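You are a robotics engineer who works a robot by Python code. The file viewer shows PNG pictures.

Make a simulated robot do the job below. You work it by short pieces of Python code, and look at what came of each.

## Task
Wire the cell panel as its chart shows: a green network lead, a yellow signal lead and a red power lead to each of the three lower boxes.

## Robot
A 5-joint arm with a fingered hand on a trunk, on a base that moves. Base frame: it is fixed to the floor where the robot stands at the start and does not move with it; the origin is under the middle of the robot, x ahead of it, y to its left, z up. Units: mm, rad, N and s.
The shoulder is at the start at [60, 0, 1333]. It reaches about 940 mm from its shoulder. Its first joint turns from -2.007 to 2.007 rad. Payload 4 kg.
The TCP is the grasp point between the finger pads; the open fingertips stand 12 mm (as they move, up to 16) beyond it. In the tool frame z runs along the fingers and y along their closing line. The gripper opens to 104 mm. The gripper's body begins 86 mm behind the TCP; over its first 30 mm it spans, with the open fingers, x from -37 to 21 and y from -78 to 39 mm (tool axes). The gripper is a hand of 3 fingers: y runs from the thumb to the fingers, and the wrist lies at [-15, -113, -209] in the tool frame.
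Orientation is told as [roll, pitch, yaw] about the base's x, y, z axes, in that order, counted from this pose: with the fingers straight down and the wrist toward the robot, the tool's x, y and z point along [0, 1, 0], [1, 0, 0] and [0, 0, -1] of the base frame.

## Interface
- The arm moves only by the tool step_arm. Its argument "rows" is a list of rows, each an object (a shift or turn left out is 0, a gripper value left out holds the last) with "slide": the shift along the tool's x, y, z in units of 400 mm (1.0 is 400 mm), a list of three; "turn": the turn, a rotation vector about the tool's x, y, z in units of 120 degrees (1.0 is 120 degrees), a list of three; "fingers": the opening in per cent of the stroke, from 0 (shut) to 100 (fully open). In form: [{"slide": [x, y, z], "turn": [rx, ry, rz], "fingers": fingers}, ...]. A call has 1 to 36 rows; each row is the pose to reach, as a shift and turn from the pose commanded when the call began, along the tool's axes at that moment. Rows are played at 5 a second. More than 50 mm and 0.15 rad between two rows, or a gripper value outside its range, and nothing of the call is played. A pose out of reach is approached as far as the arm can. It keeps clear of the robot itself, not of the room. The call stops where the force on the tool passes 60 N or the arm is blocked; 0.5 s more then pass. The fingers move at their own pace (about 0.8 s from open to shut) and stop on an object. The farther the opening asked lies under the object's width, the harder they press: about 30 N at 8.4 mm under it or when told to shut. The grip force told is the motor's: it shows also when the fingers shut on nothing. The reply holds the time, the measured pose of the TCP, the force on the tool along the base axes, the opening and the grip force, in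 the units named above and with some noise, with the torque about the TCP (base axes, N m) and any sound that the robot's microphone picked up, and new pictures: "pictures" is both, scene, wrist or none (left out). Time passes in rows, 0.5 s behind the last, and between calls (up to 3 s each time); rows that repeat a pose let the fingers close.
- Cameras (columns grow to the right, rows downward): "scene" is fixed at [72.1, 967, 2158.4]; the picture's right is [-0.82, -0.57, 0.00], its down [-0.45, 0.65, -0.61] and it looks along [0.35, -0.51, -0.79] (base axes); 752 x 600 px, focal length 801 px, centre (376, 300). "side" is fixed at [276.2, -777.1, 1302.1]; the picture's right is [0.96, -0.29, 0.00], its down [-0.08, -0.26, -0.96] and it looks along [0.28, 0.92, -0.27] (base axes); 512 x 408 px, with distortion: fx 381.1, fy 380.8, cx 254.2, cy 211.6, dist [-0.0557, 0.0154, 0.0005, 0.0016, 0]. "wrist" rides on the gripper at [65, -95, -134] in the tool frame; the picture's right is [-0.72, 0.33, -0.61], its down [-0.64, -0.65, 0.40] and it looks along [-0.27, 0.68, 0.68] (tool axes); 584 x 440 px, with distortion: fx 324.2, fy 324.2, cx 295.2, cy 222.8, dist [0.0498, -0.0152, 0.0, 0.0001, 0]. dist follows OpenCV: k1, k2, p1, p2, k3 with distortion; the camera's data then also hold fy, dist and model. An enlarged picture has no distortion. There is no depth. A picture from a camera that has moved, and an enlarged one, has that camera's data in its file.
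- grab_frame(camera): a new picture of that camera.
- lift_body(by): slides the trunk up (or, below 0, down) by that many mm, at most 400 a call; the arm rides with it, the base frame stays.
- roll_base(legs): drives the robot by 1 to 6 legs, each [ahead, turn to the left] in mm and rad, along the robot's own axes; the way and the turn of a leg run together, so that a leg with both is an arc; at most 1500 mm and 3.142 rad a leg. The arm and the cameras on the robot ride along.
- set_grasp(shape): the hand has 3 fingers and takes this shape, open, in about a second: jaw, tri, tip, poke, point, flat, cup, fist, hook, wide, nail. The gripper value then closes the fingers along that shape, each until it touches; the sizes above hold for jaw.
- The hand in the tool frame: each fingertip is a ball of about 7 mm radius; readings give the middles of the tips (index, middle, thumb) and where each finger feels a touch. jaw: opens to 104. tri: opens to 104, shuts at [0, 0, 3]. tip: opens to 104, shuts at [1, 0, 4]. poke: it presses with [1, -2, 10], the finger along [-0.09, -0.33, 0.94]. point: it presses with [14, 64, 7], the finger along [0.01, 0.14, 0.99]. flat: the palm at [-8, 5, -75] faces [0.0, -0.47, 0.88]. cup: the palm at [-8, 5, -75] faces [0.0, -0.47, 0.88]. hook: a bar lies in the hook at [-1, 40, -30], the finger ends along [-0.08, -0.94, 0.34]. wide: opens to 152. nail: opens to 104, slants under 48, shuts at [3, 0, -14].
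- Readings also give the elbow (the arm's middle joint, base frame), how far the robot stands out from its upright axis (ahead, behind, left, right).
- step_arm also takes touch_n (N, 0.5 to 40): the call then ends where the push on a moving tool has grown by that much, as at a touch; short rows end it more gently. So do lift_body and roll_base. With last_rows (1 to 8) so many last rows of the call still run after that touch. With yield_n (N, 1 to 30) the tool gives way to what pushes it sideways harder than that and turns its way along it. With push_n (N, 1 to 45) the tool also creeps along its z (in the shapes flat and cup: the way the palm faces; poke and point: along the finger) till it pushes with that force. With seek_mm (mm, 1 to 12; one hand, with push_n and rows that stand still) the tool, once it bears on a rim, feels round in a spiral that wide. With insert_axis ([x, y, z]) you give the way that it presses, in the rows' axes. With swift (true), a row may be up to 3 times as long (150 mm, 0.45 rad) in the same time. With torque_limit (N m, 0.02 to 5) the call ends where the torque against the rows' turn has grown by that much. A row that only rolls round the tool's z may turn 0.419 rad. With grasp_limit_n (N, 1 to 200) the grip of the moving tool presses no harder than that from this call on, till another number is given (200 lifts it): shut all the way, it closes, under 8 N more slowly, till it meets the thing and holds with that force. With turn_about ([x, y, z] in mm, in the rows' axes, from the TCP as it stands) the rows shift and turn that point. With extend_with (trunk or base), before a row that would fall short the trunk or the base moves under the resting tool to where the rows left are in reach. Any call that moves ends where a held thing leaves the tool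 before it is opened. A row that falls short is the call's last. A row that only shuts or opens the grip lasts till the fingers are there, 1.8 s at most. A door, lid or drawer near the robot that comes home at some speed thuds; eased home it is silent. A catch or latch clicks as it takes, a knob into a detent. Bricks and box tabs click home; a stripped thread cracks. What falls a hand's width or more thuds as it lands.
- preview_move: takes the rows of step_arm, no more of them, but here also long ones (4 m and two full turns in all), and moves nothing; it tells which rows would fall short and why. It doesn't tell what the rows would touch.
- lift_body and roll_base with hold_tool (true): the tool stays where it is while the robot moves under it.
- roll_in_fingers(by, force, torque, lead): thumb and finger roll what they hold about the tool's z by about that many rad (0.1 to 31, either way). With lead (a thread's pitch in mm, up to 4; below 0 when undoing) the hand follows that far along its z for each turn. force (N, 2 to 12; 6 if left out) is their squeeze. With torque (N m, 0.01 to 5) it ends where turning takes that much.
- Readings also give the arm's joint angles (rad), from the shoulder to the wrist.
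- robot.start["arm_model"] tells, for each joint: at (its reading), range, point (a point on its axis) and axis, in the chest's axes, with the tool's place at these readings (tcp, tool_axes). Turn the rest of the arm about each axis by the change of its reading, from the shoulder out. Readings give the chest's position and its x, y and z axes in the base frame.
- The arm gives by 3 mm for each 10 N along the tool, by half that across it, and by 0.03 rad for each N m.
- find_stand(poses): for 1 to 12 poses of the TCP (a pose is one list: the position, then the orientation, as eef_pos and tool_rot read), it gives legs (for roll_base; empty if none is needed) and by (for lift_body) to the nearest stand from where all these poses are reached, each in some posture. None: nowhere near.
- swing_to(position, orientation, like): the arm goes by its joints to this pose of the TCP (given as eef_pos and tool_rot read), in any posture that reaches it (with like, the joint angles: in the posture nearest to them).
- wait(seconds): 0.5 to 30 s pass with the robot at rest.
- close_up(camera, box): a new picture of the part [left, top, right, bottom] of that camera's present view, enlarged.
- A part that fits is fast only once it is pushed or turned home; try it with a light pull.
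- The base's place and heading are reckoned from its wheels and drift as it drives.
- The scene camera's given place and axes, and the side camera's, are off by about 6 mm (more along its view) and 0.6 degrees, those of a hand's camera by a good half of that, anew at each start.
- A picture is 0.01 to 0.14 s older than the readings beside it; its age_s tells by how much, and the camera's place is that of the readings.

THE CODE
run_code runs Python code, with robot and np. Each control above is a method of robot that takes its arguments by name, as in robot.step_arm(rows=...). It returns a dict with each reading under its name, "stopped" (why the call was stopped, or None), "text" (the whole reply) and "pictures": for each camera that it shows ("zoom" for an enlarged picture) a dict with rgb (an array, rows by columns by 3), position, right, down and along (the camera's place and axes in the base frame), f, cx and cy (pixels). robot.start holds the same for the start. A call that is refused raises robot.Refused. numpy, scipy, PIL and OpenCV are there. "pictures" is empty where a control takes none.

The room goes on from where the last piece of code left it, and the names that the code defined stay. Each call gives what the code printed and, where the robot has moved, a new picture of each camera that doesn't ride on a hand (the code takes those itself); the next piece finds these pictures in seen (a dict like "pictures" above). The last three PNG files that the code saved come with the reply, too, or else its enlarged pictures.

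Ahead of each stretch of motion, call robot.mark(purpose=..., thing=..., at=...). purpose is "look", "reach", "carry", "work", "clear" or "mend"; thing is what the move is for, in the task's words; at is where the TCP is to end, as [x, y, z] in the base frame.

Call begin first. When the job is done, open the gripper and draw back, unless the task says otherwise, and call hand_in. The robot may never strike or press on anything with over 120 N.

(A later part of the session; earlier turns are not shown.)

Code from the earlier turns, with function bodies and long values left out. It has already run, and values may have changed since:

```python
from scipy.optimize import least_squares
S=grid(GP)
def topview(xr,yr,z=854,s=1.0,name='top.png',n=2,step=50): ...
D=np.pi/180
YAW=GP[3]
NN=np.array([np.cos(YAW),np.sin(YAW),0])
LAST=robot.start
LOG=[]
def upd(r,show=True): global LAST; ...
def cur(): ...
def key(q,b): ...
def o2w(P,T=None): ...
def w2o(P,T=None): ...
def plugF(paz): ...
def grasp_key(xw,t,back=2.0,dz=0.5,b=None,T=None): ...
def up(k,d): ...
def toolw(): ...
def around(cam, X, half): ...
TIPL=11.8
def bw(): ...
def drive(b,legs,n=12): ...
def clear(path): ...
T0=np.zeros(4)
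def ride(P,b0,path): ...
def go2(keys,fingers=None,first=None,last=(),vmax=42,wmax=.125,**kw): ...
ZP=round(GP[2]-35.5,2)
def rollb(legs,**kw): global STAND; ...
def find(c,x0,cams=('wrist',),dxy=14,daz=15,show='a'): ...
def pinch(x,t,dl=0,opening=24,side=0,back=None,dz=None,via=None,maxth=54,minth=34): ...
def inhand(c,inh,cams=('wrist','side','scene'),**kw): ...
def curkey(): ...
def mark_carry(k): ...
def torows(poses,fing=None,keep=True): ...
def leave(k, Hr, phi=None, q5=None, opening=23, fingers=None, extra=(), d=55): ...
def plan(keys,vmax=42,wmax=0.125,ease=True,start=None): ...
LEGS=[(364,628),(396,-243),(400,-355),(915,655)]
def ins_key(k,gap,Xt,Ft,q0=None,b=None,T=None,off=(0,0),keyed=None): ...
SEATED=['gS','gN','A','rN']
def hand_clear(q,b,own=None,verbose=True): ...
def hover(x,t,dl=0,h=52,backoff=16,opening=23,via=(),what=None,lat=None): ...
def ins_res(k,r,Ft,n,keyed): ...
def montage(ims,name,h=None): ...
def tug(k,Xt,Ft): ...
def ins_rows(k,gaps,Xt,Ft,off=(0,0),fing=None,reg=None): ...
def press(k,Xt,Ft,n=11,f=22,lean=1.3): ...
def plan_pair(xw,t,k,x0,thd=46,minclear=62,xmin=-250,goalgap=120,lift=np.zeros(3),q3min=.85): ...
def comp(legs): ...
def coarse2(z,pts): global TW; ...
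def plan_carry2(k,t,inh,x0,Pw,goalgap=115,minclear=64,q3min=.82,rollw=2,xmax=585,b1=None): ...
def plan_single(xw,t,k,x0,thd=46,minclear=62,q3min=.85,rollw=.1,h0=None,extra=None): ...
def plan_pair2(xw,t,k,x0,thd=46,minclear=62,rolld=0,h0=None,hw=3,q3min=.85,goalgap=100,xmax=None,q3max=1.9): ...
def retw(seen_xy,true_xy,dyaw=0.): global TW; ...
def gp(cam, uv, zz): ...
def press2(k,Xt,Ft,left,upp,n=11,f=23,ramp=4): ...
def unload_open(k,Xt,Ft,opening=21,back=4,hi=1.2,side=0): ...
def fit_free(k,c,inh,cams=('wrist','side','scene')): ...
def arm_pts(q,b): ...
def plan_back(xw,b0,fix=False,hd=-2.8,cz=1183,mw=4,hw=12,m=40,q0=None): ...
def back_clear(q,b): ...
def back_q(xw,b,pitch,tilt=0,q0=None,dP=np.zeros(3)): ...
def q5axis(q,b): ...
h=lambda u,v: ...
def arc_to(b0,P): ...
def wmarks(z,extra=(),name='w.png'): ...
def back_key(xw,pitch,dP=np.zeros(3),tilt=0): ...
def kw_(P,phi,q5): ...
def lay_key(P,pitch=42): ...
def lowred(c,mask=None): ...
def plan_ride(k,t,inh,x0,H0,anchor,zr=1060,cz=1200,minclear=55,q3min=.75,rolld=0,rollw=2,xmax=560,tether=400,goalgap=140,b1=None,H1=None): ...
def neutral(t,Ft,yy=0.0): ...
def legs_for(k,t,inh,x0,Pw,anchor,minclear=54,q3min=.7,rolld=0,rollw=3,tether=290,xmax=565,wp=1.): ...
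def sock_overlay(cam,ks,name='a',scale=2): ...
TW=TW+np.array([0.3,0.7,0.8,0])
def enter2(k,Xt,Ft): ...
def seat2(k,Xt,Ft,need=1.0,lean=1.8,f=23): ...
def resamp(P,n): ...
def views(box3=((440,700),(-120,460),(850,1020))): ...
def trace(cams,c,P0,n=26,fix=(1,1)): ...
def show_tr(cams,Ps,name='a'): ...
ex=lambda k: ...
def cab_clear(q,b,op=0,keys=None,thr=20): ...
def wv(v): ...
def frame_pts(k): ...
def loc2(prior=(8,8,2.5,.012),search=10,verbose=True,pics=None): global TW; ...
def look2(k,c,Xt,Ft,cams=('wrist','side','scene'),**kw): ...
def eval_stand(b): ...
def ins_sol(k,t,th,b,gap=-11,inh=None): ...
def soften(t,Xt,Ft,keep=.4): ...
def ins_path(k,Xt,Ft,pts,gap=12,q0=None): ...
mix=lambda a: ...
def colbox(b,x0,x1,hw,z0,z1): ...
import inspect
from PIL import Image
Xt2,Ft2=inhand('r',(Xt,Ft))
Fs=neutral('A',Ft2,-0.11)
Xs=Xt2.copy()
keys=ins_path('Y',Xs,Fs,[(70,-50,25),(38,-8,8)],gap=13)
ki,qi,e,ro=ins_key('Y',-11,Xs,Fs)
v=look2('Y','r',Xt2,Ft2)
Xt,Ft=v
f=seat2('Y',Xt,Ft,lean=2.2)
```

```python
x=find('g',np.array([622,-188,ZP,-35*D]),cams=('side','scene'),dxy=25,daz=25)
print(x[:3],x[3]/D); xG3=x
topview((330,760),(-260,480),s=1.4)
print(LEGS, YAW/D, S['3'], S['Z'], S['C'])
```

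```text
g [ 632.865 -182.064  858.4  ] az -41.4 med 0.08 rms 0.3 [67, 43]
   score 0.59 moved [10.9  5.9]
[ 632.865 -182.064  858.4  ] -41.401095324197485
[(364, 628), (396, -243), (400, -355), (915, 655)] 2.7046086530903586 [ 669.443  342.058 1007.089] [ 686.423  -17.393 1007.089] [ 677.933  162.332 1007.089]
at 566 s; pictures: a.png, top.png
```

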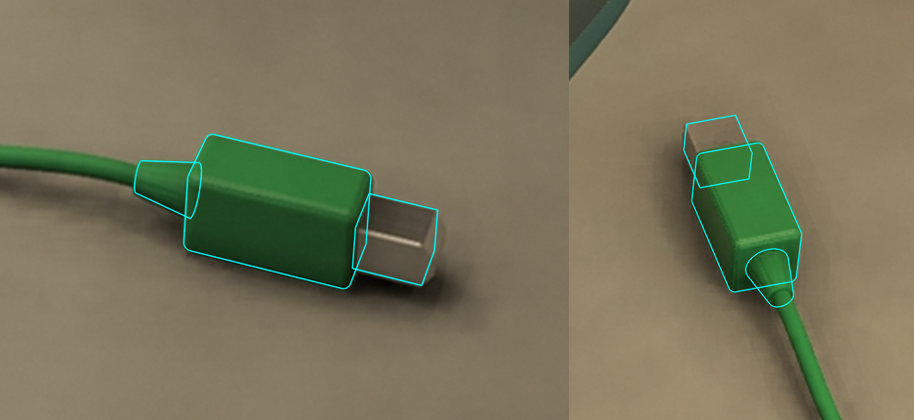

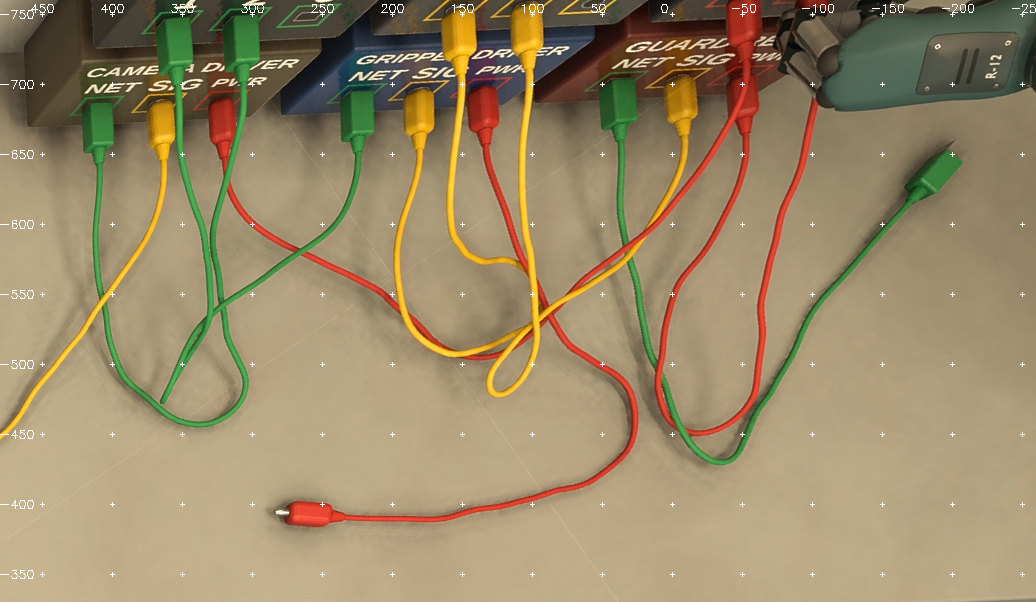

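```python
cz=bw()[3]
for bb in [(25,-230,-.7),(30,-200,-.7),(33,-170,-.7),(33,-140,-.7),(33,-200,-.9),(33,-170,-.9),(33,-200,-.4),(33,-230,-.4),(33,-260,-.2)]:
    b=np.r_[bb,cz]
    out=[]
    for dl in (-10,-5,0,5,10):
        kg,th,e,qg=grasp_key(xG3+[0,0,0,dl*D],'A',b=b,T=T0)
        ki,qi,e2,ro=ins_sol('3','A',th,b)
        out.append((dl,round(th/D),round(ro/D,1),round(qi[2],2),round(qi[0],2),round(qg[2],2)))
    print(bb,clear(b[None]).round(),out)
```

```text
(25, -230, -0.7) 60.0 [(-10, 24, np.float64(-4.0), np.float64(0.21), np.float64(-1.53), np.float64(1.94)), (-5, 30, np.float64(-5.9), np.float64(0.21), np.float64(-1.54), np.float64(1.97)), (0, 36, np.float64(-8.3), np.float64(0.21), np.float64(-1.54), np.float64(2.0)), (5, 43, np.float64(-6.4), np.float64(0.66), np.float64(-1.54), np.float64(2.03)), (10, 54, np.float64(3.1), np.float64(1.0), np.float64(-1.54), np.float64(2.06))]
(30, -200, -0.7) 55.0 [(-10, 27, np.float64(-12.4), np.float64(0.21), np.float64(-1.52), np.float64(1.99)), (-5, 33, np.float64(-14.2), np.float64(0.21), np.float64(-1.52), np.float64(2.02)), (0, 40, np.float64(-10.6), np.float64(0.75), np.float64(-1.52), np.float64(2.05)), (5, 49, np.float64(-3.9), np.float64(1.05), np.float64(-1.52), np.float64(2.08)), (10, 62, np.float64(10.6), np.float64(1.27), np.float64(-1.52), np.float64(2.09))]
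(33, -170, -0.7) 56.0 [(-10, 31, np.float64(-18.0), np.float64(0.46), np.float64(-1.5), np.float64(2.02)), (-5, 37, np.float64(-14.1), np.float64(0.83), np.float64(-1.5), np.float64(2.05)), (0, 45, np.float64(-9.0), np.float64(1.08), np.float64(-1.5), np.float64(2.08)), (5, 56, np.float64(-0.8), np.float64(1.3), np.float64(-1.5), np.float64(2.11)), (10, 76, np.float64(21.5), np.float64(1.4), np.float64(-1.5), np.float64(2.06))]
(33, -140, -0.7) 61.0 [(-10, 34, np.float64(-17.1), np.float64(0.89), np.float64(-1.47), np.float64(2.04)), (-5, 42, np.float64(-13.1), np.float64(1.11), np.float64(-1.47), np.float64(2.08)), (0, 51, np.float64(-7.4), np.float64(1.31), np.float64(-1.47), np.float64(2.1)), (5, 66, np.float64(4.3), np.float64(1.49), np.float64(-1.47), np.float64(2.1)), (10, 92, np.float64(-0.2), np.float64(1.48), np.float64(-1.48), np.float64(1.94))]
(33, -200, -0.9) 52.0 [(-10, 26, np.float64(-9.6), np.float64(0.21), np.float64(-1.72), np.float64(1.96)), (-5, 32, np.float64(-11.5), np.float64(0.21), np.float64(-1.72), np.float64(1.99)), (0, 39, np.float64(-11.3), np.float64(0.57), np.float64(-1.72), np.float64(2.02)), (5, 47, np.float64(-5.0), np.float64(0.93), np.float64(-1.72), np.float64(2.05)), (10, 59, np.float64(7.3), np.float64(1.19), np.float64(-1.72), np.float64(2.07))]
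(33, -170, -0.9) 56.0 [(-10, 30, np.float64(-16.4), np.float64(0.21), np.float64(-1.7), np.float64(1.98)), (-5, 36, np.float64(-14.8), np.float64(0.65), np.float64(-1.7), np.float64(2.02)), (0, 44, np.float64(-9.9), np.float64(0.96), np.float64(-1.7), np.float64(2.05)), (5, 54, np.float64(-2.5), np.float64(1.2), np.float64(-1.7), np.float64(2.08)), (10, 71, np.float64(26.4), np.float64(1.34), np.float64(-1.69), np.float64(2.05))]
(33, -200, -0.4) 52.0 [(-10, 29, np.float64(-17.2), np.float64(0.21), np.float64(-1.22), np.float64(2.04)), (-5, 35, np.float64(-14.2), np.float64(0.73), np.float64(-1.22), np.float64(2.07)), (0, 42, np.float64(-9.1), np.float64(1.0), np.float64(-1.22), np.float64(2.1)), (5, 52, np.float64(-1.5), np.float64(1.23), np.float64(-1.22), np.float64(2.13)), (10, 67, np.float64(30.7), np.float64(1.39), np.float64(-1.21), np.float64(2.12))]
(33, -230, -0.4) 52.0 [(-10, 26, np.float64(-10.7), np.float64(0.21), np.float64(-1.24), np.float64(2.01)), (-5, 31, np.float64(-12.4), np.float64(0.21), np.float64(-1.24), np.float64(2.04)), (0, 37, np.float64(-10.7), np.float64(0.64), np.float64(-1.24), np.float64(2.07)), (5, 46, np.float64(-4.3), np.float64(0.97), np.float64(-1.24), np.float64(2.1)), (10, 57, np.float64(7.6), np.float64(1.22), np.float64(-1.24), np.float64(2.12))]
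(33, -260, -0.2) 53.0 [(-10, 24, np.float64(-6.7), np.float64(0.21), np.float64(-1.06), np.float64(2.01)), (-5, 29, np.float64(-8.3), np.float64(0.21), np.float64(-1.06), np.float64(2.03)), (0, 35, np.float64(-10.4), np.float64(0.21), np.float64(-1.06), np.float64(2.06)), (5, 42, np.float64(-5.5), np.float64(0.78), np.float64(-1.06), np.float64(2.09)), (10, 52, np.float64(4.2), np.float64(1.08), np.float64(-1.06), np.float64(2.12))]
at 566 s; pictures: none, as the robot has not moved
```

```python
b0=bw()
def f(x):
    p=drive(b0,x.reshape(-1,2),10); sh=p[-1,:2]+60*plugF(p[-1,2])[:2]
    return np.r_[(sh-[72,-268])/3,max(0,57-clear(p[1:]))/1.,max(0,-0.95-p[-1,2])*50,np.sqrt(abs(x[1])+abs(x[3]))*2,np.sqrt(abs(x[0])+abs(x[2]))/15]
for x0 in ([-180,-1,-180,1],[-10,-.7,-350,.5],[-350,-1.,0,1.]):
    s=least_squares(f,np.array(x0,float),x_scale=[100,.2]*2,diff_step=1e-3); p=drive(b0,s.x.reshape(-1,2),5)
    print(s.x,p[-1],clear(p),s.cost)
    for H in ([600,-60,1080],[560,-100,1080]): print('   ',ride(np.array(H,float),b0,p)[:,:2].round().tolist())
```

```text
[-363.595   -1.043   -0.       1.168] [  27.994 -226.811   -0.758 1198.   ] 56.964793837723164 5.24053970757477
    [[600.0, -60.0], [654.0, -117.0], [696.0, -184.0], [722.0, -258.0], [733.0, -336.0], [727.0, -415.0], [752.0, -248.0], [737.0, -79.0], [684.0, 81.0], [595.0, 224.0], [475.0, 343.0]]
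    [[560.0, -100.0], [607.0, -148.0], [643.0, -204.0], [666.0, -267.0], [676.0, -333.0], [673.0, -400.0], [695.0, -246.0], [682.0, -91.0], [632.0, 56.0], [551.0, 189.0], [440.0, 298.0]]
[-363.767   -1.043    0.       1.164] [  27.994 -226.649   -0.762 1198.   ] 56.96164644440637 5.242996319821728
    [[600.0, -60.0], [654.0, -117.0], [696.0, -184.0], [722.0, -258.0], [733.0, -336.0], [727.0, -415.0], [752.0, -248.0], [737.0, -80.0], [684.0, 79.0], [596.0, 222.0], [477.0, 341.0]]
    [[560.0, -100.0], [607.0, -148.0], [643.0, -204.0], [666.0, -267.0], [676.0, -333.0], [673.0, -400.0], [695.0, -247.0], [682.0, -92.0], [633.0, 55.0], [552.0, 187.0], [442.0, 297.0]]
[-363.936   -1.043   -0.       1.161] [  28.004 -226.49    -0.766 1198.   ] 56.94860208629734 5.248470254391636
    [[600.0, -60.0], [654.0, -117.0], [696.0, -184.0], [722.0, -258.0], [733.0, -336.0], [727.0, -414.0], [752.0, -249.0], [737.0, -82.0], [685.0, 78.0], [597.0, 221.0], [479.0, 340.0]]
    [[560.0, -100.0], [607.0, -148.0], [643.0, -204.0], [666.0, -267.0], [676.0, -333.0], [673.0, -400.0], [695.0, -247.0], [682.0, -93.0], [634.0, 54.0], [553.0, 186.0], [444.0, 295.0]]
at 566 s; pictures: none, as the robot has not moved
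```

```python
b0=bw()
def ev(x):
    p1=drive(b0,[x[:2]],10); kg,th,e,qg=grasp_key(xG3+[0,0,0,x[4]*D],'A',b=p1[-1],T=T0)
    p2=drive(p1[-1],[x[2:4]],10); ki,qi,e2,ro=ins_sol('3','A',th,p2[-1])
    return p1,p2,th,qg,qi,ro,e+e2
def f(x):
    p1,p2,th,qg,qi,ro,e=ev(x)
    return np.r_[(th/D-49)/2,ro/D,max(0,58-clear(np.r_[p1[1:],p2]))/1.5,max(0,.9-qi[2])*30,max(0,abs(qg[0])-1.8)*60,max(0,abs(qi[0])-1.7)*50,x[4]/4,x[0]/500,x[2]/300,x[3],e]
s=least_squares(f,np.array([-440,-.87,100,1.,0]),x_scale=[100,.2,100,.2,5],diff_step=1e-3,max_nfev=60); x=s.x
p1,p2,th,qg,qi,ro,e=ev(x)
print(x,'b1',p1[-1],'b2',p2[-1],'th',th/D,'roll',ro/D,qg,qi,clear(p1),clear(p2),hand_clear(qg,p1[-1]),hand_clear(qi,p2[-1]))
for H in ([600,-60,1060],[560,-60,1060],[540,-20,1060]): print('   ',ride(np.array(H,float),b0,p1)[::2,:2].round().tolist())
for H in ([560,-170,1060],[590,-170,1060]): print('   ',ride(np.array(H,float),p1[-1],p2)[::2,:2].round().tolist())
print(curkey(), key(qg,p1[-1]))
```

```text
[-463.78    -0.846  125.865    0.867   -0.078] b1 [ -32.097 -134.933   -1.73  1198.   ] b2 [   0.941 -252.334   -0.863 1198.   ] th 49.25916532833753 roll 0.004089449554452219 [-1.789  1.084  1.671 -0.636 -1.093] [-1.699  1.518  0.215  0.379 -1.101] 61.7688208104106 85.0594055642324 {'table': (0, 0)} {'boxes': (8, 0), '2': (2, 6)}
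    [[600.0, -60.0], [626.0, -78.0], [649.0, -99.0], [667.0, -125.0], [681.0, -153.0], [690.0, -183.0]]
    [[560.0, -60.0], [587.0, -71.0], [611.0, -86.0], [632.0, -105.0], [650.0, -128.0], [664.0, -153.0]]
    [[540.0, -20.0], [574.0, -28.0], [605.0, -42.0], [634.0, -61.0], [660.0, -84.0], [681.0, -111.0]]
    [[560.0, -170.0], [555.0, -92.0], [537.0, -17.0], [507.0, 55.0], [464.0, 120.0], [411.0, 176.0]]
    [[590.0, -170.0], [585.0, -87.0], [566.0, -7.0], [533.0, 69.0], [487.0, 139.0], [430.0, 199.0]]
[ 690.4    102.1   1011.4      2.359   -1.225] [ 629.518 -179.105  861.553    2.119   -1.093]
at 566 s; pictures: none, as the robot has not moved
```

```python
def f(x):
    p1,p2,th,qg,qi,ro,e=ev(x); sh=p2[-1,:2]+60*plugF(p2[-1,2])[:2]
    return np.r_[(th/D-50)/2,(sh-[76,-262])/4,max(0,58-clear(np.r_[p1[1:],p2]))/1.5,max(0,abs(qg[0])-1.8)*60,max(0,abs(qi[0])-1.7)*50,x[4]/4,x[0]/500,x[2]/300,x[3]]
s=least_squares(f,np.array([-440,-.87,100,1.,0]),x_scale=[100,.2,100,.2,5],diff_step=1e-3,max_nfev=60); x=s.x
p1,p2,th,qg,qi,ro,e=ev(x)
print(x,'b1',p1[-1],'b2',p2[-1],'th',th/D,'roll',ro/D,qg,qi,clear(p1),clear(p2),hand_clear(qg,p1[-1]),hand_clear(qi,p2[-1]))
for H in ([600,-60,1060],[560,-60,1060],[540,-20,1060]): print('   ',ride(np.array(H,float),b0,p1)[::2,:2].round().tolist())
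for H in ([560,-170,1060],[590,-170,1060]): print('   ',ride(np.array(H,float),p1[-1],p2)[::2,:2].round().tolist())
xplan=x
```

```text
[-467.825   -0.864  124.288    1.273   -0.103] b1 [ -29.095 -130.673   -1.748 1198.   ] b2 [  22.42  -234.675   -0.474 1198.   ] th 50.00241813632392 roll -0.6829666733347345 [-1.8    1.084  1.683 -0.657 -1.103] [-1.313  1.131  0.977  0.011 -1.113] 61.7688208104106 62.77682073286377 {'table': (0, 0)} {'boxes': (8, 0), '2': (3, 6)}
    [[600.0, -60.0], [627.0, -79.0], [651.0, -102.0], [670.0, -129.0], [684.0, -159.0], [692.0, -191.0]]
    [[560.0, -60.0], [588.0, -72.0], [613.0, -89.0], [635.0, -110.0], [653.0, -134.0], [666.0, -161.0]]
    [[540.0, -20.0], [575.0, -29.0], [608.0, -44.0], [637.0, -65.0], [663.0, -90.0], [684.0, -120.0]]
    [[560.0, -170.0], [550.0, -45.0], [508.0, 73.0], [438.0, 177.0], [344.0, 260.0], [233.0, 317.0]]
    [[590.0, -170.0], [579.0, -38.0], [534.0, 88.0], [460.0, 198.0], [360.0, 286.0], [241.0, 346.0]]
at 566 s; pictures: none, as the robot has not moved
```

```python
r=leave('Y',np.array([556,-105,1030.]),phi=2.119,q5=-1.093,opening=20)
print(toolw()[0], ride(toolw()[0],bw(),drive(bw(),[xplan[:2]],5)).round())
montage([around(cm,S['Y']-15*NN,50)['rgb'] for cm in ('wrist','side','scene')],'a',h=440)
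if not r['stopped']:
    robot.mark(purpose='reach',thing='free plug of the guard relay\'s green network lead',at=[float(v) for v in w2o(xG3[:3])])
    r=rollb([xplan[:2]])
    loc2(prior=(20,20,2.5,.02),search=24); print(bw(),toolw()[0])
    Image.fromarray(robot.grab_frame(camera='wrist')['pictures']['wrist']['rgb']).save('w.png')
```

```text
t 568.5 stop None P [606.6, 12.9, 1046.2] rot [-0.824, 0.087, 1.889] F [-0.1, 0.7, -0.7] M [-0.05, -0.02, 0.0] w 20.8 gf 0.0
    ["out of reach, approached as far as the arm can: row 7 (row 7: the arm would meet the robot's body; short by 18.0 mm and 0.035 rad)", "joints allow a turn about the tool's z of: [0.0, 0.0]", 'stops so far: 3']
[ 571.657  -52.212 1046.26 ] [[ 572.  -52. 1046.]
 [ 600.  -67. 1046.]
 [ 626.  -86. 1046.]
 [ 648. -109. 1046.]
 [ 666. -136. 1046.]
 [ 679. -165. 1046.]]
t 571.8 stop None P [733.5, -91.0, 1046.2] rot [-0.822, 0.088, 1.013] F [0.8, 0.4, 0.3] M [0.0, 0.01, -0.01] w 20.8 gf 0.1
    ['stops so far: 3']
planned [ -29.87  -130.336   -1.747 1198.   ] got [ -25.021 -130.595   -1.759 1196.7  ] err [ 4.849 -0.26  -0.013 -1.3  ]
loc2 shift [ 0.281 -9.595  0.837  0.004] {'Z': 31.3, 'rP': 8.4}
[ -24.822 -142.378   -1.755 1196.7  ] [ 683.406 -181.485 1047.098]
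at 572 s; pictures: scene, side, a.png, w.png
```

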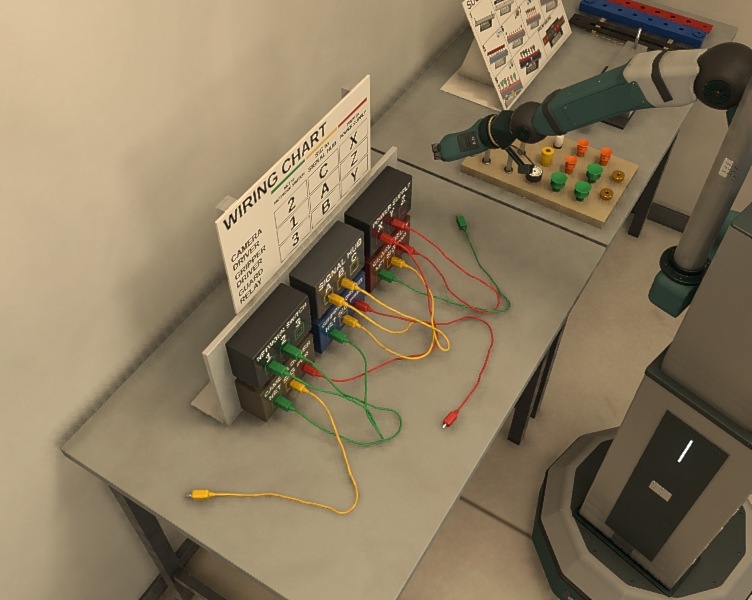

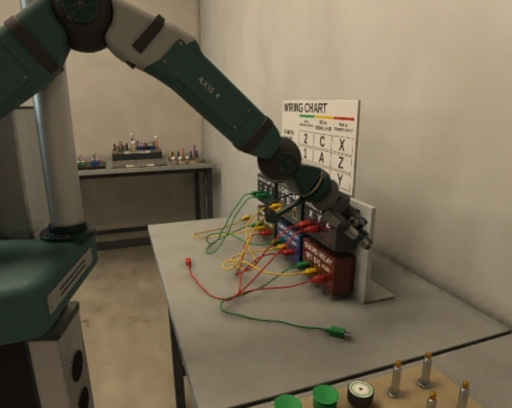

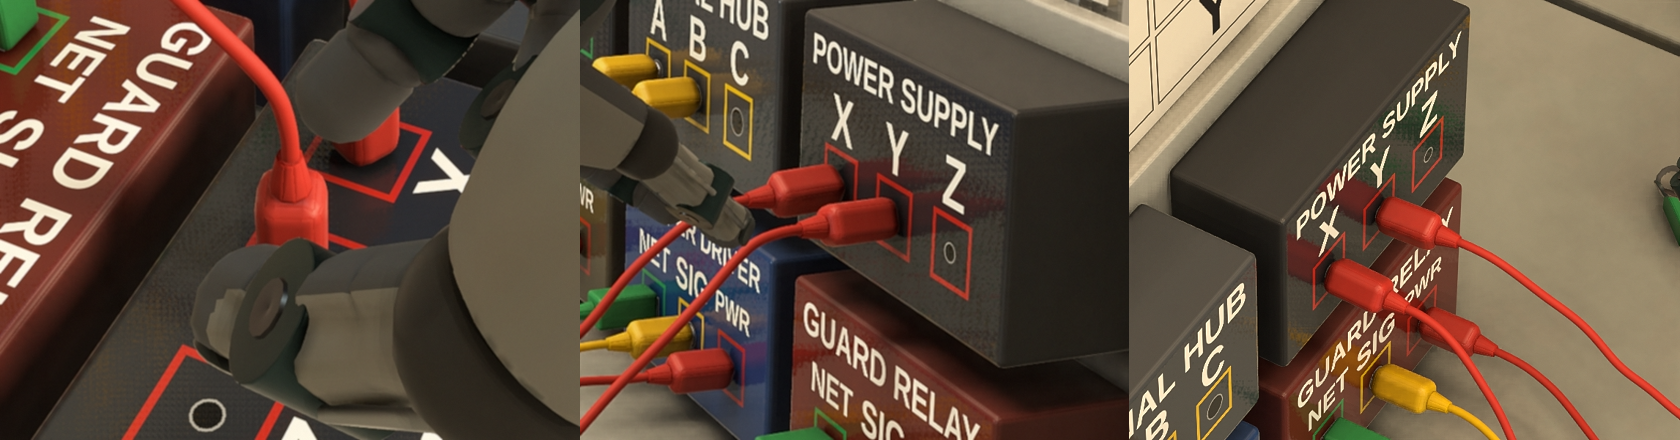

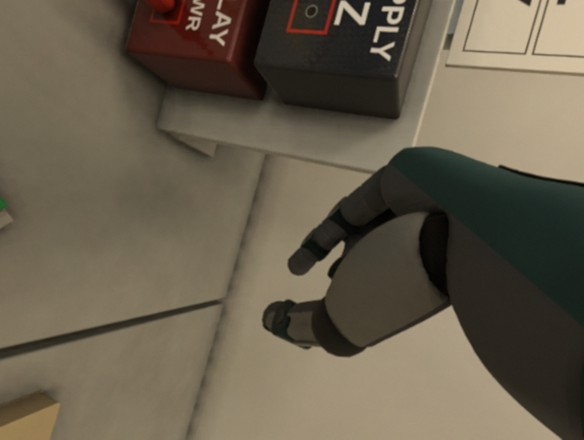

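```python
xG3=find('g',xG3,cams=('side','scene'),dxy=6,daz=6,show=None)
for dl in (-2,0,2): print(dl,grasp_key(xG3+[0,0,0,dl*D],'A')[1]/D)
r=hover(xG3,'A',dl=1,opening=24,lat=0,what="free plug of the guard relay's green network lead")
print(toolw()[0],LAST['force'])
xw=find('g',xG3,cams=('wrist',),dxy=14,daz=8)
```

```text
g [ 632.944 -182.13   858.379] az -41.3 med 0.09 rms 0.33 [67, 43]
   score 0.83 moved [ 0.1 -0.1]
-2 44.346472907424086
0 48.20267816159496
2 52.65049738349699
theta 50.3 q [-1.826  1.076  1.701 -0.671 -1.108] 0.0
clock: 572.3
eef_pos: [728.7, -90.4, 1043.8]
tool_rot: [-0.824, 0.081, 1.012]
force: [-0.7, 0.0, 0.0]
moment: [-0.02, 0.0, 0.04]
grip_width: 24.3
grasp_force: 0.1
shape: tip
fingertips: [[0.6, 19.4, 3.9], [-8.6, -3.8, -47.7], [-0.3, -20.7, 3.3]]
joint angles: [-1.82, 0.745, 0.0, 1.581, 0.0, -0.129, -1.133]
elbow: [277.5, -155.4, 1421.6]
out of reach, approached as far as the arm can: row 1 (row 1: the arm would meet the robot's body; short by 8.0 mm and 0.017 rad)
joints allow a turn about the tool's z of: [0.0, 0.0]
trunk travel left (down, up): [-711.0, 279.0]
robot x, y, heading: [23.9, -148.8, -1.623]
stands out: [286.0, 286.0, 723.0, 326.0]
chest position: [26.3, -146.8, 1196.7]
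chest axes: [[-0.0505, -0.9987, 0.0001], [0.9987, -0.0505, -0.0002], [0.0002, 0.0001, 1.0]]
stops so far: 3
[ 678.729 -180.248 1044.698] [-0.7, 0.0, 0.0]
g [ 643.402 -190.35   858.62 ] az -40.6 med 0.01 rms 0.01 [12]
   score 0.16 moved [10.5 -8.2]
at 572 s; pictures: scene, side, a.png
```

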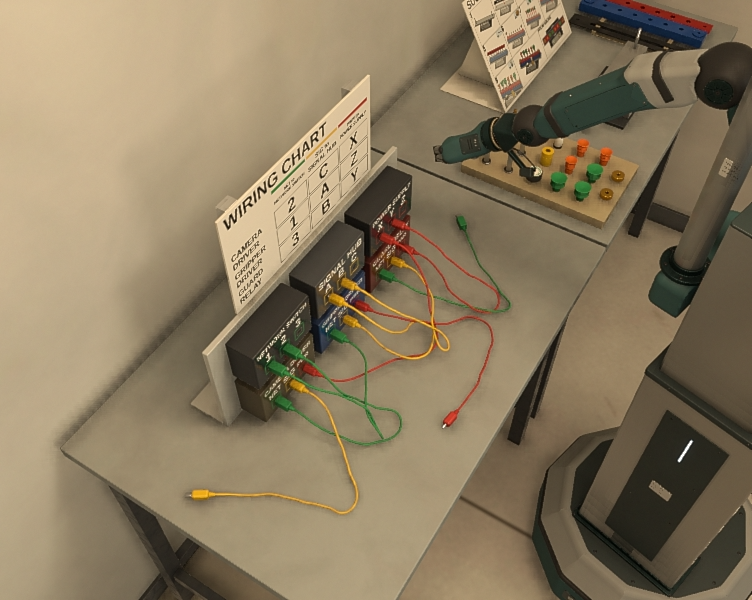

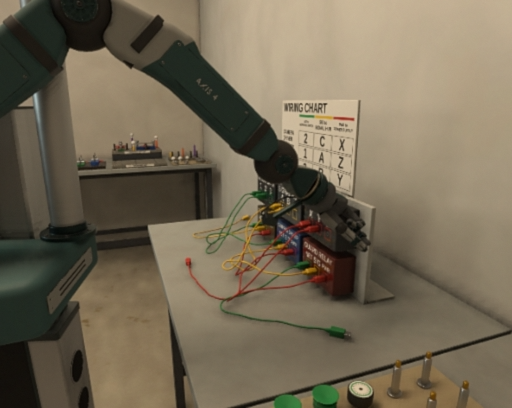

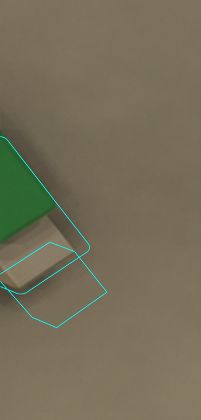

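```python
print(cur()[2])
kg,th,e,qg=grasp_key(xG3+[0,0,0,1*D],'A',dz=2); a=xG3[3]-TW[3]
kpre=up(kg,np.r_[-16*plugF(a)[:2],52])
def prev(keys):
    poses,qs=plan(keys,44,.13); r=robot.preview_move(rows=torows(poses,24,keep=False)); print(qs.round(3)); print(r['text'])
prev([kpre,kg])
print([ (l['clock'],l['text'].split('joint angles')[1].split('\n')[0]) for l in LOG if "robot's body" in l['text']])
```

```text
[-1.82   0.745  1.581 -0.129 -1.133]
[[-1.824  0.739  1.639 -0.191 -1.129]
 [-1.832  0.746  1.736 -0.322 -1.122]
 [-1.839  0.79   1.812 -0.474 -1.114]
 [-1.843  0.868  1.832 -0.591 -1.109]
 [-1.841  0.968  1.792 -0.654 -1.108]
 [-1.831  1.043  1.732 -0.67  -1.108]
 [-1.826  1.076  1.7   -0.671 -1.108]]
would fall short: row 1, 2, 3, 4 (row 1: the arm would meet the robot's body; short by 14.0 mm and 0.017 rad; another posture of the arm reaches the last pose; with extend_with the robot looks for a place from which the rows are in reach)
fingertips at the last pose, as now bent (base frame): [[692.0, -81.0, 860.0], [652.0, -83.0, 899.0], [671.0, -114.0, 860.0]]
[(568.5, ': [-1.819, 0.752, 0.0, 1.555, 0.0, -0.103, -1.138]'), (572.3, ': [-1.82, 0.745, 0.0, 1.581, 0.0, -0.129, -1.133]')]
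at 572 s; pictures: scene, side
```

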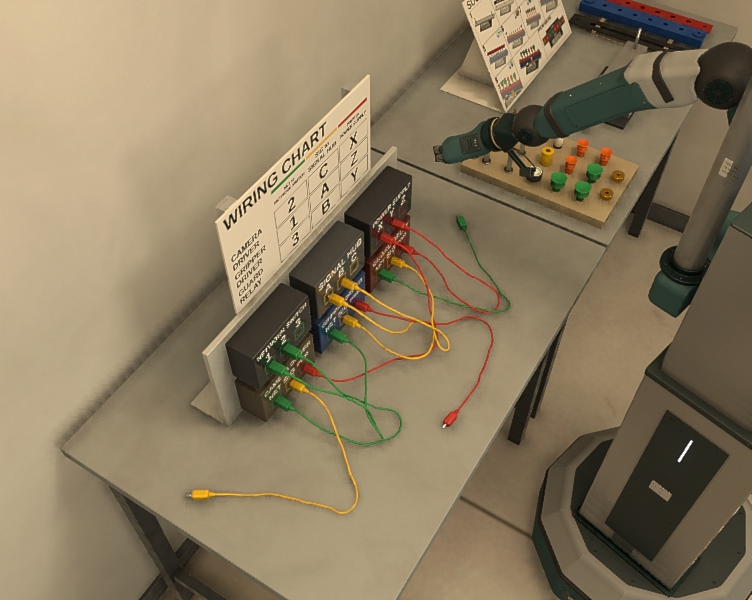

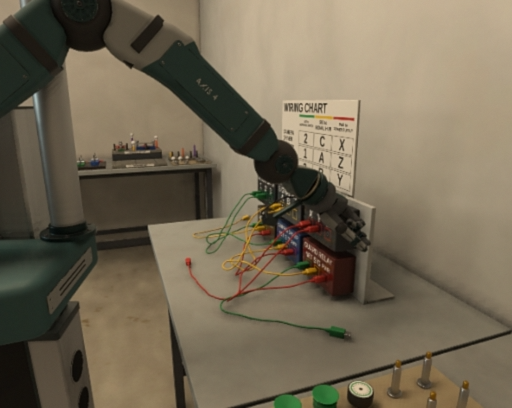

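```python
k0=curkey()
kv=(k0+kpre)/2; kv[:3]+=wv(np.array([8,-20,-12.]))
kpre2=up(kg,np.r_[-12*plugF(a)[:2],50])
poses,qs=plan([kv,kpre2],40,.13); rows=torows(poses,24,keep=False); p=robot.preview_move(rows=rows); print(qs.round(3)); print(p['text'])
if 'fall short' not in p['text'].split('\n')[0] or 'no row' in p['text']:
    r=upd(robot.step_arm(rows=rows))
    xw=find('g',xG3,cams=('wrist',),dxy=14,daz=8)
```

```text
[[-1.813  0.763  1.598 -0.167 -1.131]
 [-1.804  0.8    1.636 -0.26  -1.127]
 [-1.801  0.849  1.687 -0.383 -1.121]
 [-1.813  0.896  1.743 -0.51  -1.115]
 [-1.83   0.923  1.785 -0.596 -1.11 ]
 [-1.839  0.935  1.802 -0.631 -1.108]]
every row is in reach
fingertips at the last pose, as now bent (base frame): [[682.0, -75.0, 910.0], [642.0, -76.0, 949.0], [661.0, -107.0, 910.0]]
t 573.9 stop None P [670.9, -88.9, 912.7] rot [-0.878, 0.0, 1.012] F [0.8, 0.6, -0.2] M [-0.02, 0.02, 0.0] w 24.4 gf 0.1
    ["joints allow a turn about the tool's z of: [0.0, 0.0]", 'stops so far: 3']
g [ 637.168 -182.784  858.623] az -40.8 med 0.05 rms 0.11 [58]
   score 0.95 moved [ 4.2 -0.7]
at 574 s; pictures: scene, side, a.png
```

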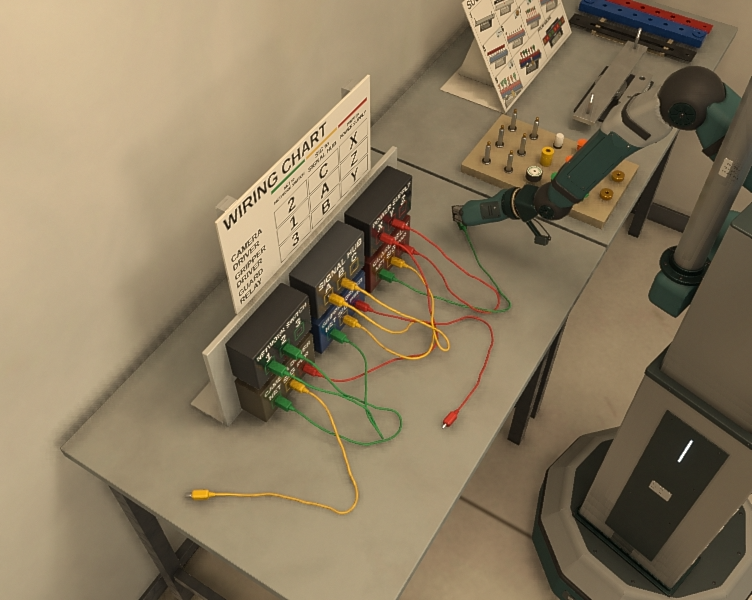

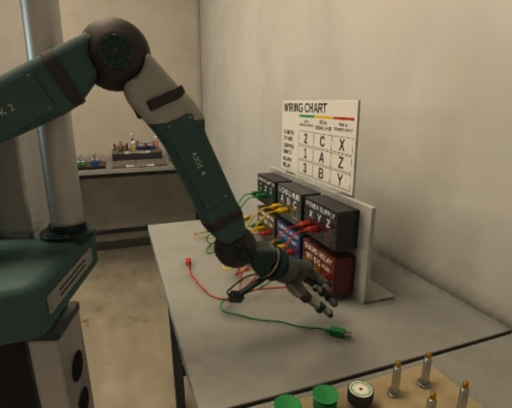

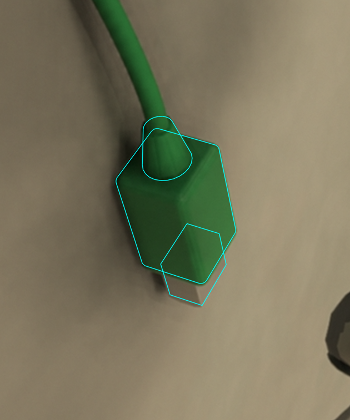

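```python
for dl in (-1,0,1): print(dl,grasp_key(xw+[0,0,0,dl*D],'A')[1]/D)
inh=pinch(xw,'A',dl=0.3,opening=24,back=3,dz=1.5)
if inh is not None: Xt,Ft=inhand('g',inh); Fn=neutral('A',Ft); print(Xt,Ft[:,0])
```

```text
-1 47.550821186255696
0 49.63951220815579
1 51.892485013500306
theta 50.2
down: F [-0.7, 0.2, 0.7] touch None err [-1.2  0.3 -1.5] None
shut: F [0.5, 0.6, 2.9] gf 16.2 w 7.7 touch [[1.7, 10.1, 8.1], None, [-0.4, -8.6, 4.4]] [[0.4, 13.2, 5.4], [-8.6, -3.8, -47.7], [0.2, -14.6, 3.0]]
in hand [-0.6  -0.54  5.47] d roll,yaw,pitch [-1.6  0.2  1.1] sd [0.28 0.5  0.54] [1.  1.8 1.1] shift [0.2 1.1 0.2 0.8] n [(31, 0), (33, 21), (0, 8)] p_tool [-0.622  0.     0.783] tip [-17.   -0.5  26.1]
[-0.601 -0.541  5.471] [-0.622  0.     0.783]
at 576 s; pictures: scene, side, a.png
```

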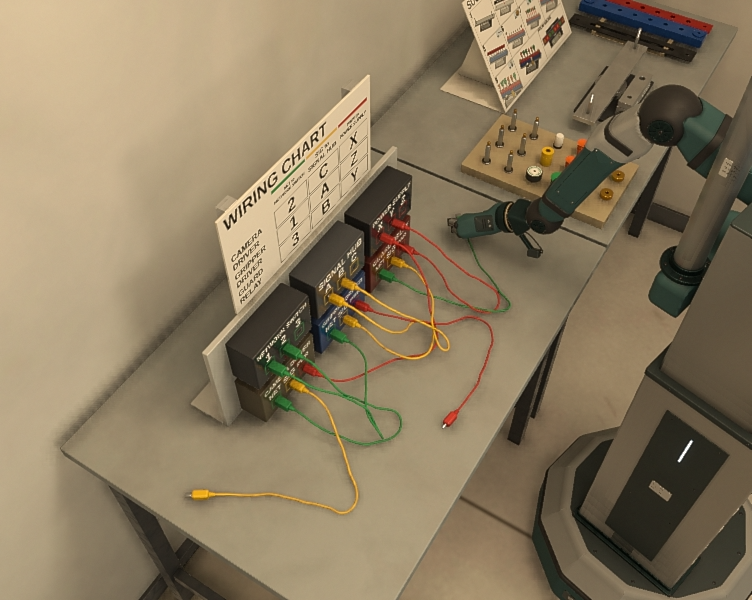

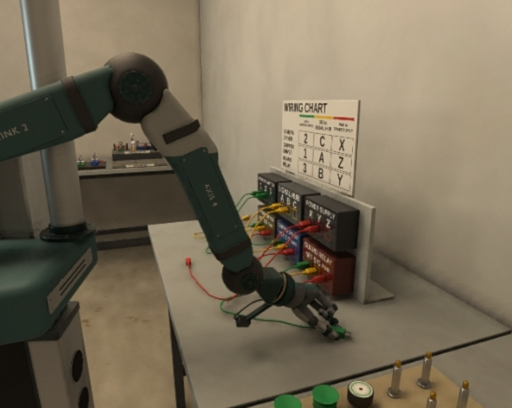

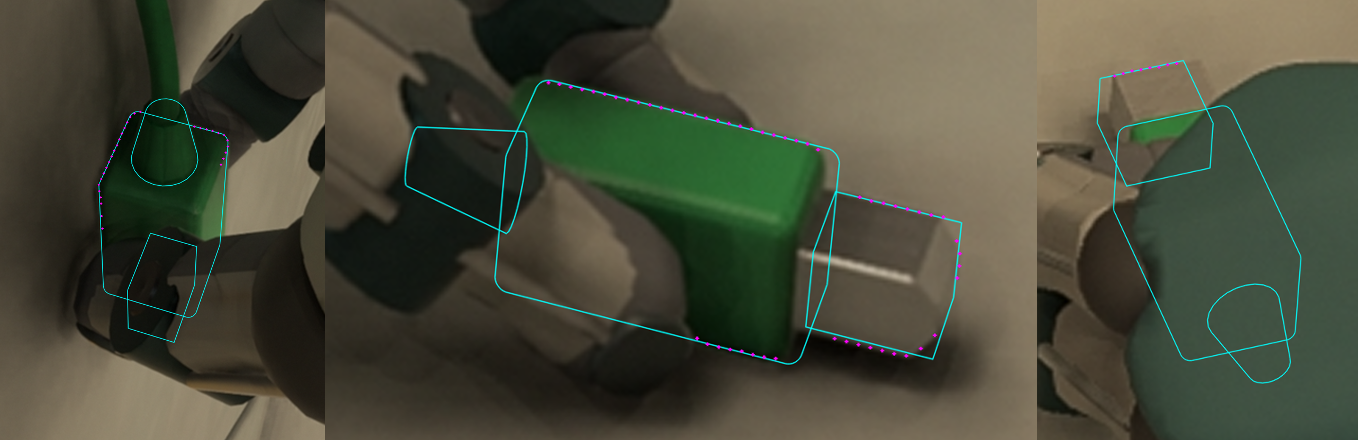

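```python
b1=bw(); anchor=np.array([545,50,950.])
for L,a_ in [(115,.9),(110,1.0),(100,1.0),(100,1.1),(90,1.1),(120,1.0),(110,1.27)]:
    p2=drive(b1,[[L,a_]],6); ki,qi,e2,ro=ins_sol('3','A',None,p2[-1],inh=(Xt,Ft))
    hp=ride(np.array([600,-215,1070.]),b1,p2)
    print((L,a_),p2[-1,:3],'roll',round(ro/D,1),qi,clear(p2).round(),hp[:,:2].round().tolist(),np.linalg.norm(hp-anchor,axis=1).round())
k0=curkey()
for H in ([600,-215,1065],[610,-200,1065],[620,-190,1065]):
    kr=kw_(H,k0[3],k0[4]); poses,qs=plan([up(k0,[0,0,18]),kr],42,.125); p=robot.preview_move(rows=torows(poses)); print(H,qs[-1],p['text'].split('\n')[0])
```

```text
(115, 0.9) [   4.198 -249.409   -0.855] roll -0.8 [-1.693  1.36   0.544  0.178 -1.115] 82.0 [[600.0, -215.0], [602.0, -140.0], [592.0, -65.0], [572.0, 7.0], [541.0, 76.0], [500.0, 139.0], [450.0, 195.0]] [296. 232. 173. 130. 123. 156. 211.]
(110, 1.0) [   7.757 -242.413   -0.755] roll -1.0 [-1.591  1.268  0.725  0.092 -1.119] 78.0 [[600.0, -215.0], [602.0, -129.0], [589.0, -43.0], [562.0, 39.0], [522.0, 116.0], [470.0, 185.0], [407.0, 244.0]] [296. 222. 158. 122. 139. 196. 267.]
(100, 1.0) [   4.78  -233.298   -0.755] roll -2.3 [-1.582  1.25   0.754  0.097 -1.137] 80.0 [[600.0, -215.0], [602.0, -127.0], [589.0, -40.0], [562.0, 44.0], [521.0, 122.0], [468.0, 193.0], [404.0, 253.0]] [296. 221. 156. 121. 142. 202. 275.]
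(100, 1.1) [   8.993 -230.902   -0.655] roll -2.1 [-1.484  1.197  0.861  0.041 -1.134] 76.0 [[600.0, -215.0], [601.0, -116.0], [585.0, -19.0], [550.0, 73.0], [500.0, 158.0], [435.0, 232.0], [357.0, 293.0]] [296. 213. 144. 122. 168. 244. 330.]
(90, 1.1) [   5.595 -222.027   -0.655] roll -3.4 [-1.474  1.184  0.879  0.051 -1.152] 79.0 [[600.0, -215.0], [601.0, -115.0], [585.0, -16.0], [550.0, 78.0], [499.0, 164.0], [433.0, 240.0], [354.0, 302.0]] [296. 211. 143. 123. 172. 251. 338.]
(120, 1.0) [  10.734 -251.528   -0.755] roll 0.3 [-1.6    1.288  0.694  0.087 -1.1  ] 75.0 [[600.0, -215.0], [601.0, -130.0], [589.0, -46.0], [562.0, 34.0], [523.0, 109.0], [472.0, 177.0], [410.0, 235.0]] [296. 224. 160. 122. 136. 190. 259.]
(110, 1.27) [  19.769 -234.646   -0.485] roll -0.7 [-1.323  1.132  0.998 -0.049 -1.114] 65.0 [[600.0, -215.0], [600.0, -100.0], [576.0, 12.0], [529.0, 116.0], [460.0, 209.0], [375.0, 285.0], [275.0, 341.0]] [296. 200. 130. 138. 216. 314. 415.]
[600, -215, 1065] [-1.772  0.534  1.962 -0.391 -1.11 ] every row is in reach
[610, -200, 1065] [-1.795  0.555  1.925 -0.374 -1.11 ] would fall short: row 5, 6, 7 (row 5: the arm would meet the robot's body; short by 33.0 mm and 0.0 rad; another posture of the arm reaches the last pose; with extend_with the robot looks for a place from which the rows are in reach)
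[620, -190, 1065] [-1.81   0.575  1.886 -0.356 -1.11 ] would fall short: row 5, 6, 7 (row 5: the arm would meet the robot's body; short by 35.0 mm and 0.0 rad; the last pose is in reach with the trunk moved by 100.0 mm; with extend_with the robot looks for a place from which the rows are in reach)
at 576 s; pictures: scene, side
```

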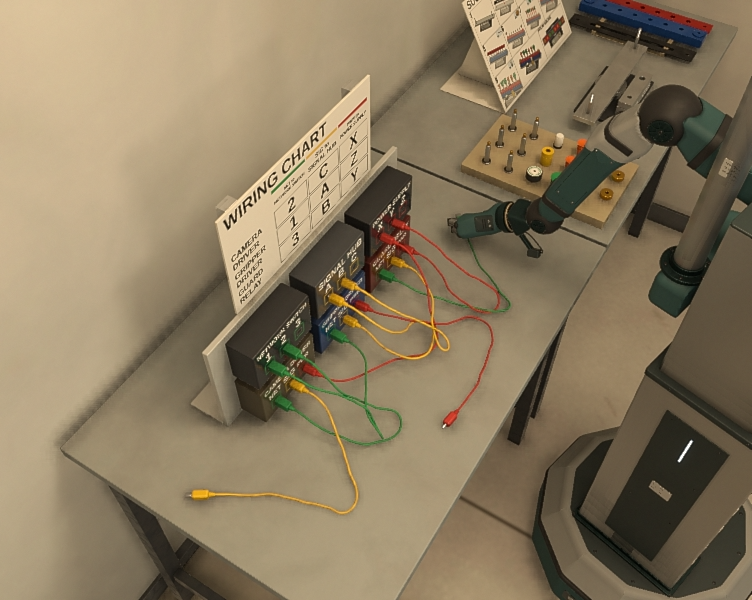

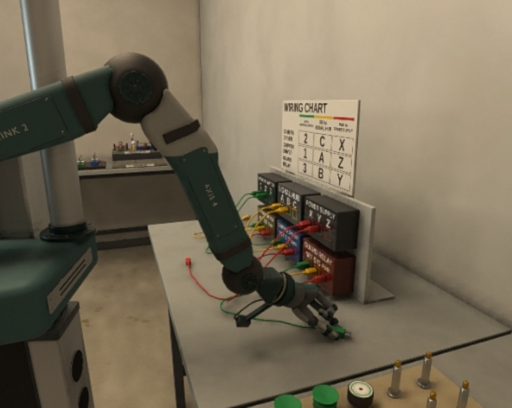

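```python
mark_carry('3')
kr=kw_([598,-216,1062],k0[3],k0[4]); poses,qs=plan([up(k0,[0,0,18]),kr],42,.125)
r=upd(robot.step_arm(rows=torows(poses),grasp_limit_n=14))
Pw=toolw()[0]; print(Pw)
ok=not r['stopped'] and 'out of reach' not in r['text'] and r['grasp_force']>5 and np.linalg.norm(Pw-[598,-216,1062])<10
if ok:
    r=rollb([[115,1.03]])
    loc2(prior=(20,20,2.5,.02),search=24); print(bw(),toolw()[0])
Image.fromarray(robot.grab_frame(camera='wrist')['pictures']['wrist']['rgb']).save('w.png')
```

```text
t 577.9 stop None P [653.7, -136.6, 1061.0] rot [-0.881, 0.006, 0.95] F [0.3, -0.6, -0.5] M [-0.02, -0.02, -0.02] w 11.5 gf 6.2
    ['touch: [[0.8, 7.0, 4.4], -, [-0.1, -8.5, 2.4]]', "joints allow a turn about the tool's z of: [0.0, 0.0]", 'stops so far: 3']
[ 598.227 -216.01  1061.898]
t 580.9 stop None P [412.7, 283.9, 1060.7] rot [-0.88, 0.005, 1.936] F [0.4, 0.0, 0.0] M [-0.04, -0.01, 0.02] w 11.5 gf 6.5
    ['touch: [[0.9, 6.7, 3.9], -, [0.2, -9.5, 4.0]]', 'stops so far: 3']
planned [  10.906 -246.302   -0.725 1196.7  ] got [   7.85  -247.286   -0.766 1198.4  ] err [-3.056 -0.984 -0.041  1.7  ]
loc2 shift [-2.093  7.124  0.175 -0.006] {'2': 3.4, '3': 6.1, 'cN': 2.0, 'cS': 4.6, 'cP': 4.9, 'gN': 3.7}
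[   3.526 -238.328   -0.773 1198.4  ] [ 414.325  239.271 1061.773]
at 581 s; pictures: scene, side, w.png
```

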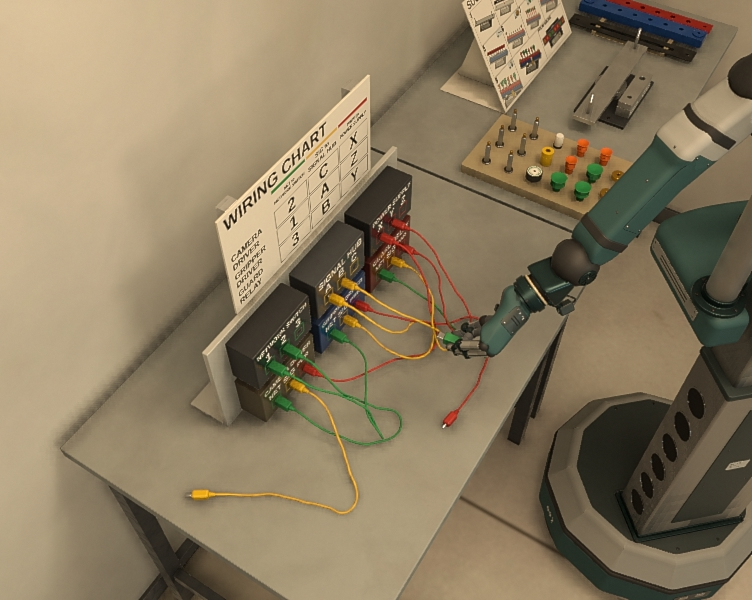

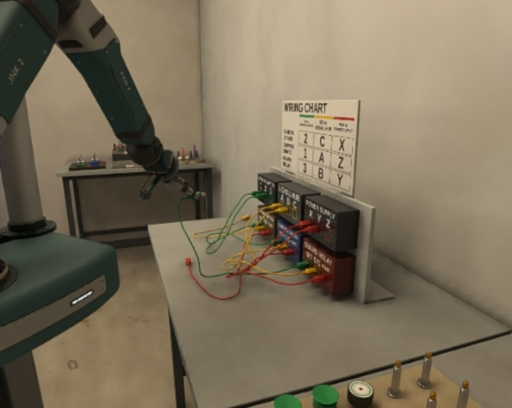

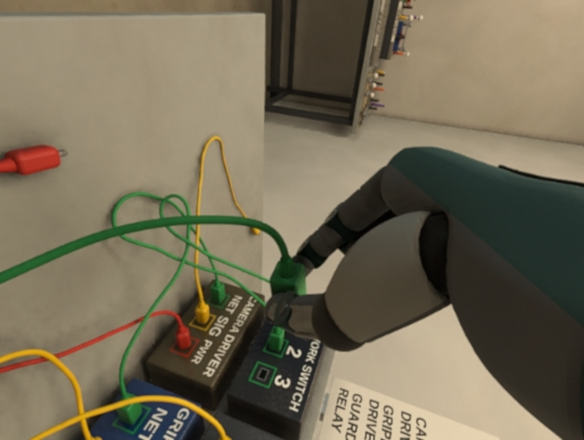

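```python
Xt2,Ft2=inhand('g',(Xt,Ft))
Xs,Fs=soften('A',Xt2,Ft2)
keys=ins_path('3',Xs,Fs,[(90,-40,35),(40,-6,9)],gap=11)
print([o2w(k[:3]).round() for k in keys])
ki,qi,e,ro=ins_key('3',-13,Xs,Fs); print(qi,e,hand_clear(qi,bw()) , ro/D)
print([(l['clock'],l['grasp_force'],l['grip_width']) for l in LOG[-120:] if l['grasp_force']>3][-40:])
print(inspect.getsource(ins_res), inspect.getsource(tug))
```

```text
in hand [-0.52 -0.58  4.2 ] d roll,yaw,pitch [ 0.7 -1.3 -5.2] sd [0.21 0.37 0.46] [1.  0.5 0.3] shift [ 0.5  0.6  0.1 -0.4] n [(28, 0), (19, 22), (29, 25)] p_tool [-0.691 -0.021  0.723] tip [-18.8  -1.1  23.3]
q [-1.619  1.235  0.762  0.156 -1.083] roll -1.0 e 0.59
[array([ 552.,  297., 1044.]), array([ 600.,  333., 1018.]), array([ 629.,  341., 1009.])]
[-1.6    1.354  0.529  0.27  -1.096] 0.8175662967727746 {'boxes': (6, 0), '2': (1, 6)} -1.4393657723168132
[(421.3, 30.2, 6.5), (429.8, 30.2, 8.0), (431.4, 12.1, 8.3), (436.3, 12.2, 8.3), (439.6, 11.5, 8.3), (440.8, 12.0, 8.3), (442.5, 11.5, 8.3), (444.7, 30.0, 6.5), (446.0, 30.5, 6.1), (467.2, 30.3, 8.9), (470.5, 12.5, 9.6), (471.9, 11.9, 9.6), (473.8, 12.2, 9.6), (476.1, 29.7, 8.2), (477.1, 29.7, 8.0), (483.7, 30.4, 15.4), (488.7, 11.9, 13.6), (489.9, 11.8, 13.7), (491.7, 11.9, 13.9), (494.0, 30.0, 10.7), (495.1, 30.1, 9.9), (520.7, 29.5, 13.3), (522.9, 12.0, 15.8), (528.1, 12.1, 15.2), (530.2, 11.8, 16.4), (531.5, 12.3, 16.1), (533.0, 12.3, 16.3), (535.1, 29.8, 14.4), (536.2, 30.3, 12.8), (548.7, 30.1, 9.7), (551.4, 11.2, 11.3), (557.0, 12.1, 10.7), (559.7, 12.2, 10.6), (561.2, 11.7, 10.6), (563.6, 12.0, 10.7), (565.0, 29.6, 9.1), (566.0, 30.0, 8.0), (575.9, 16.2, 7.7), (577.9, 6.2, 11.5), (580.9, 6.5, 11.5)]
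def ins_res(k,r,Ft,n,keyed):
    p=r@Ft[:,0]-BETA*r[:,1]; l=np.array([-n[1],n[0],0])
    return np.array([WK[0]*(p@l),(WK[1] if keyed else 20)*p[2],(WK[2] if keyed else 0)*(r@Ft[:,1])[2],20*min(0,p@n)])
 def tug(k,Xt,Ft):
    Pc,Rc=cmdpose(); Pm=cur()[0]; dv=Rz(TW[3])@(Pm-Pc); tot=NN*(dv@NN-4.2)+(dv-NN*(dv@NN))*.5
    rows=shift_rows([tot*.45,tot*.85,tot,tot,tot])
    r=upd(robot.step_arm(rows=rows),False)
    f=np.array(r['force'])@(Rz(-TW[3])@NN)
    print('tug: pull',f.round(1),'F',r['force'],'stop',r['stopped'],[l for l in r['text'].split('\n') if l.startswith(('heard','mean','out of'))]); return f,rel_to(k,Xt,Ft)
at 581 s; pictures: a.png
```

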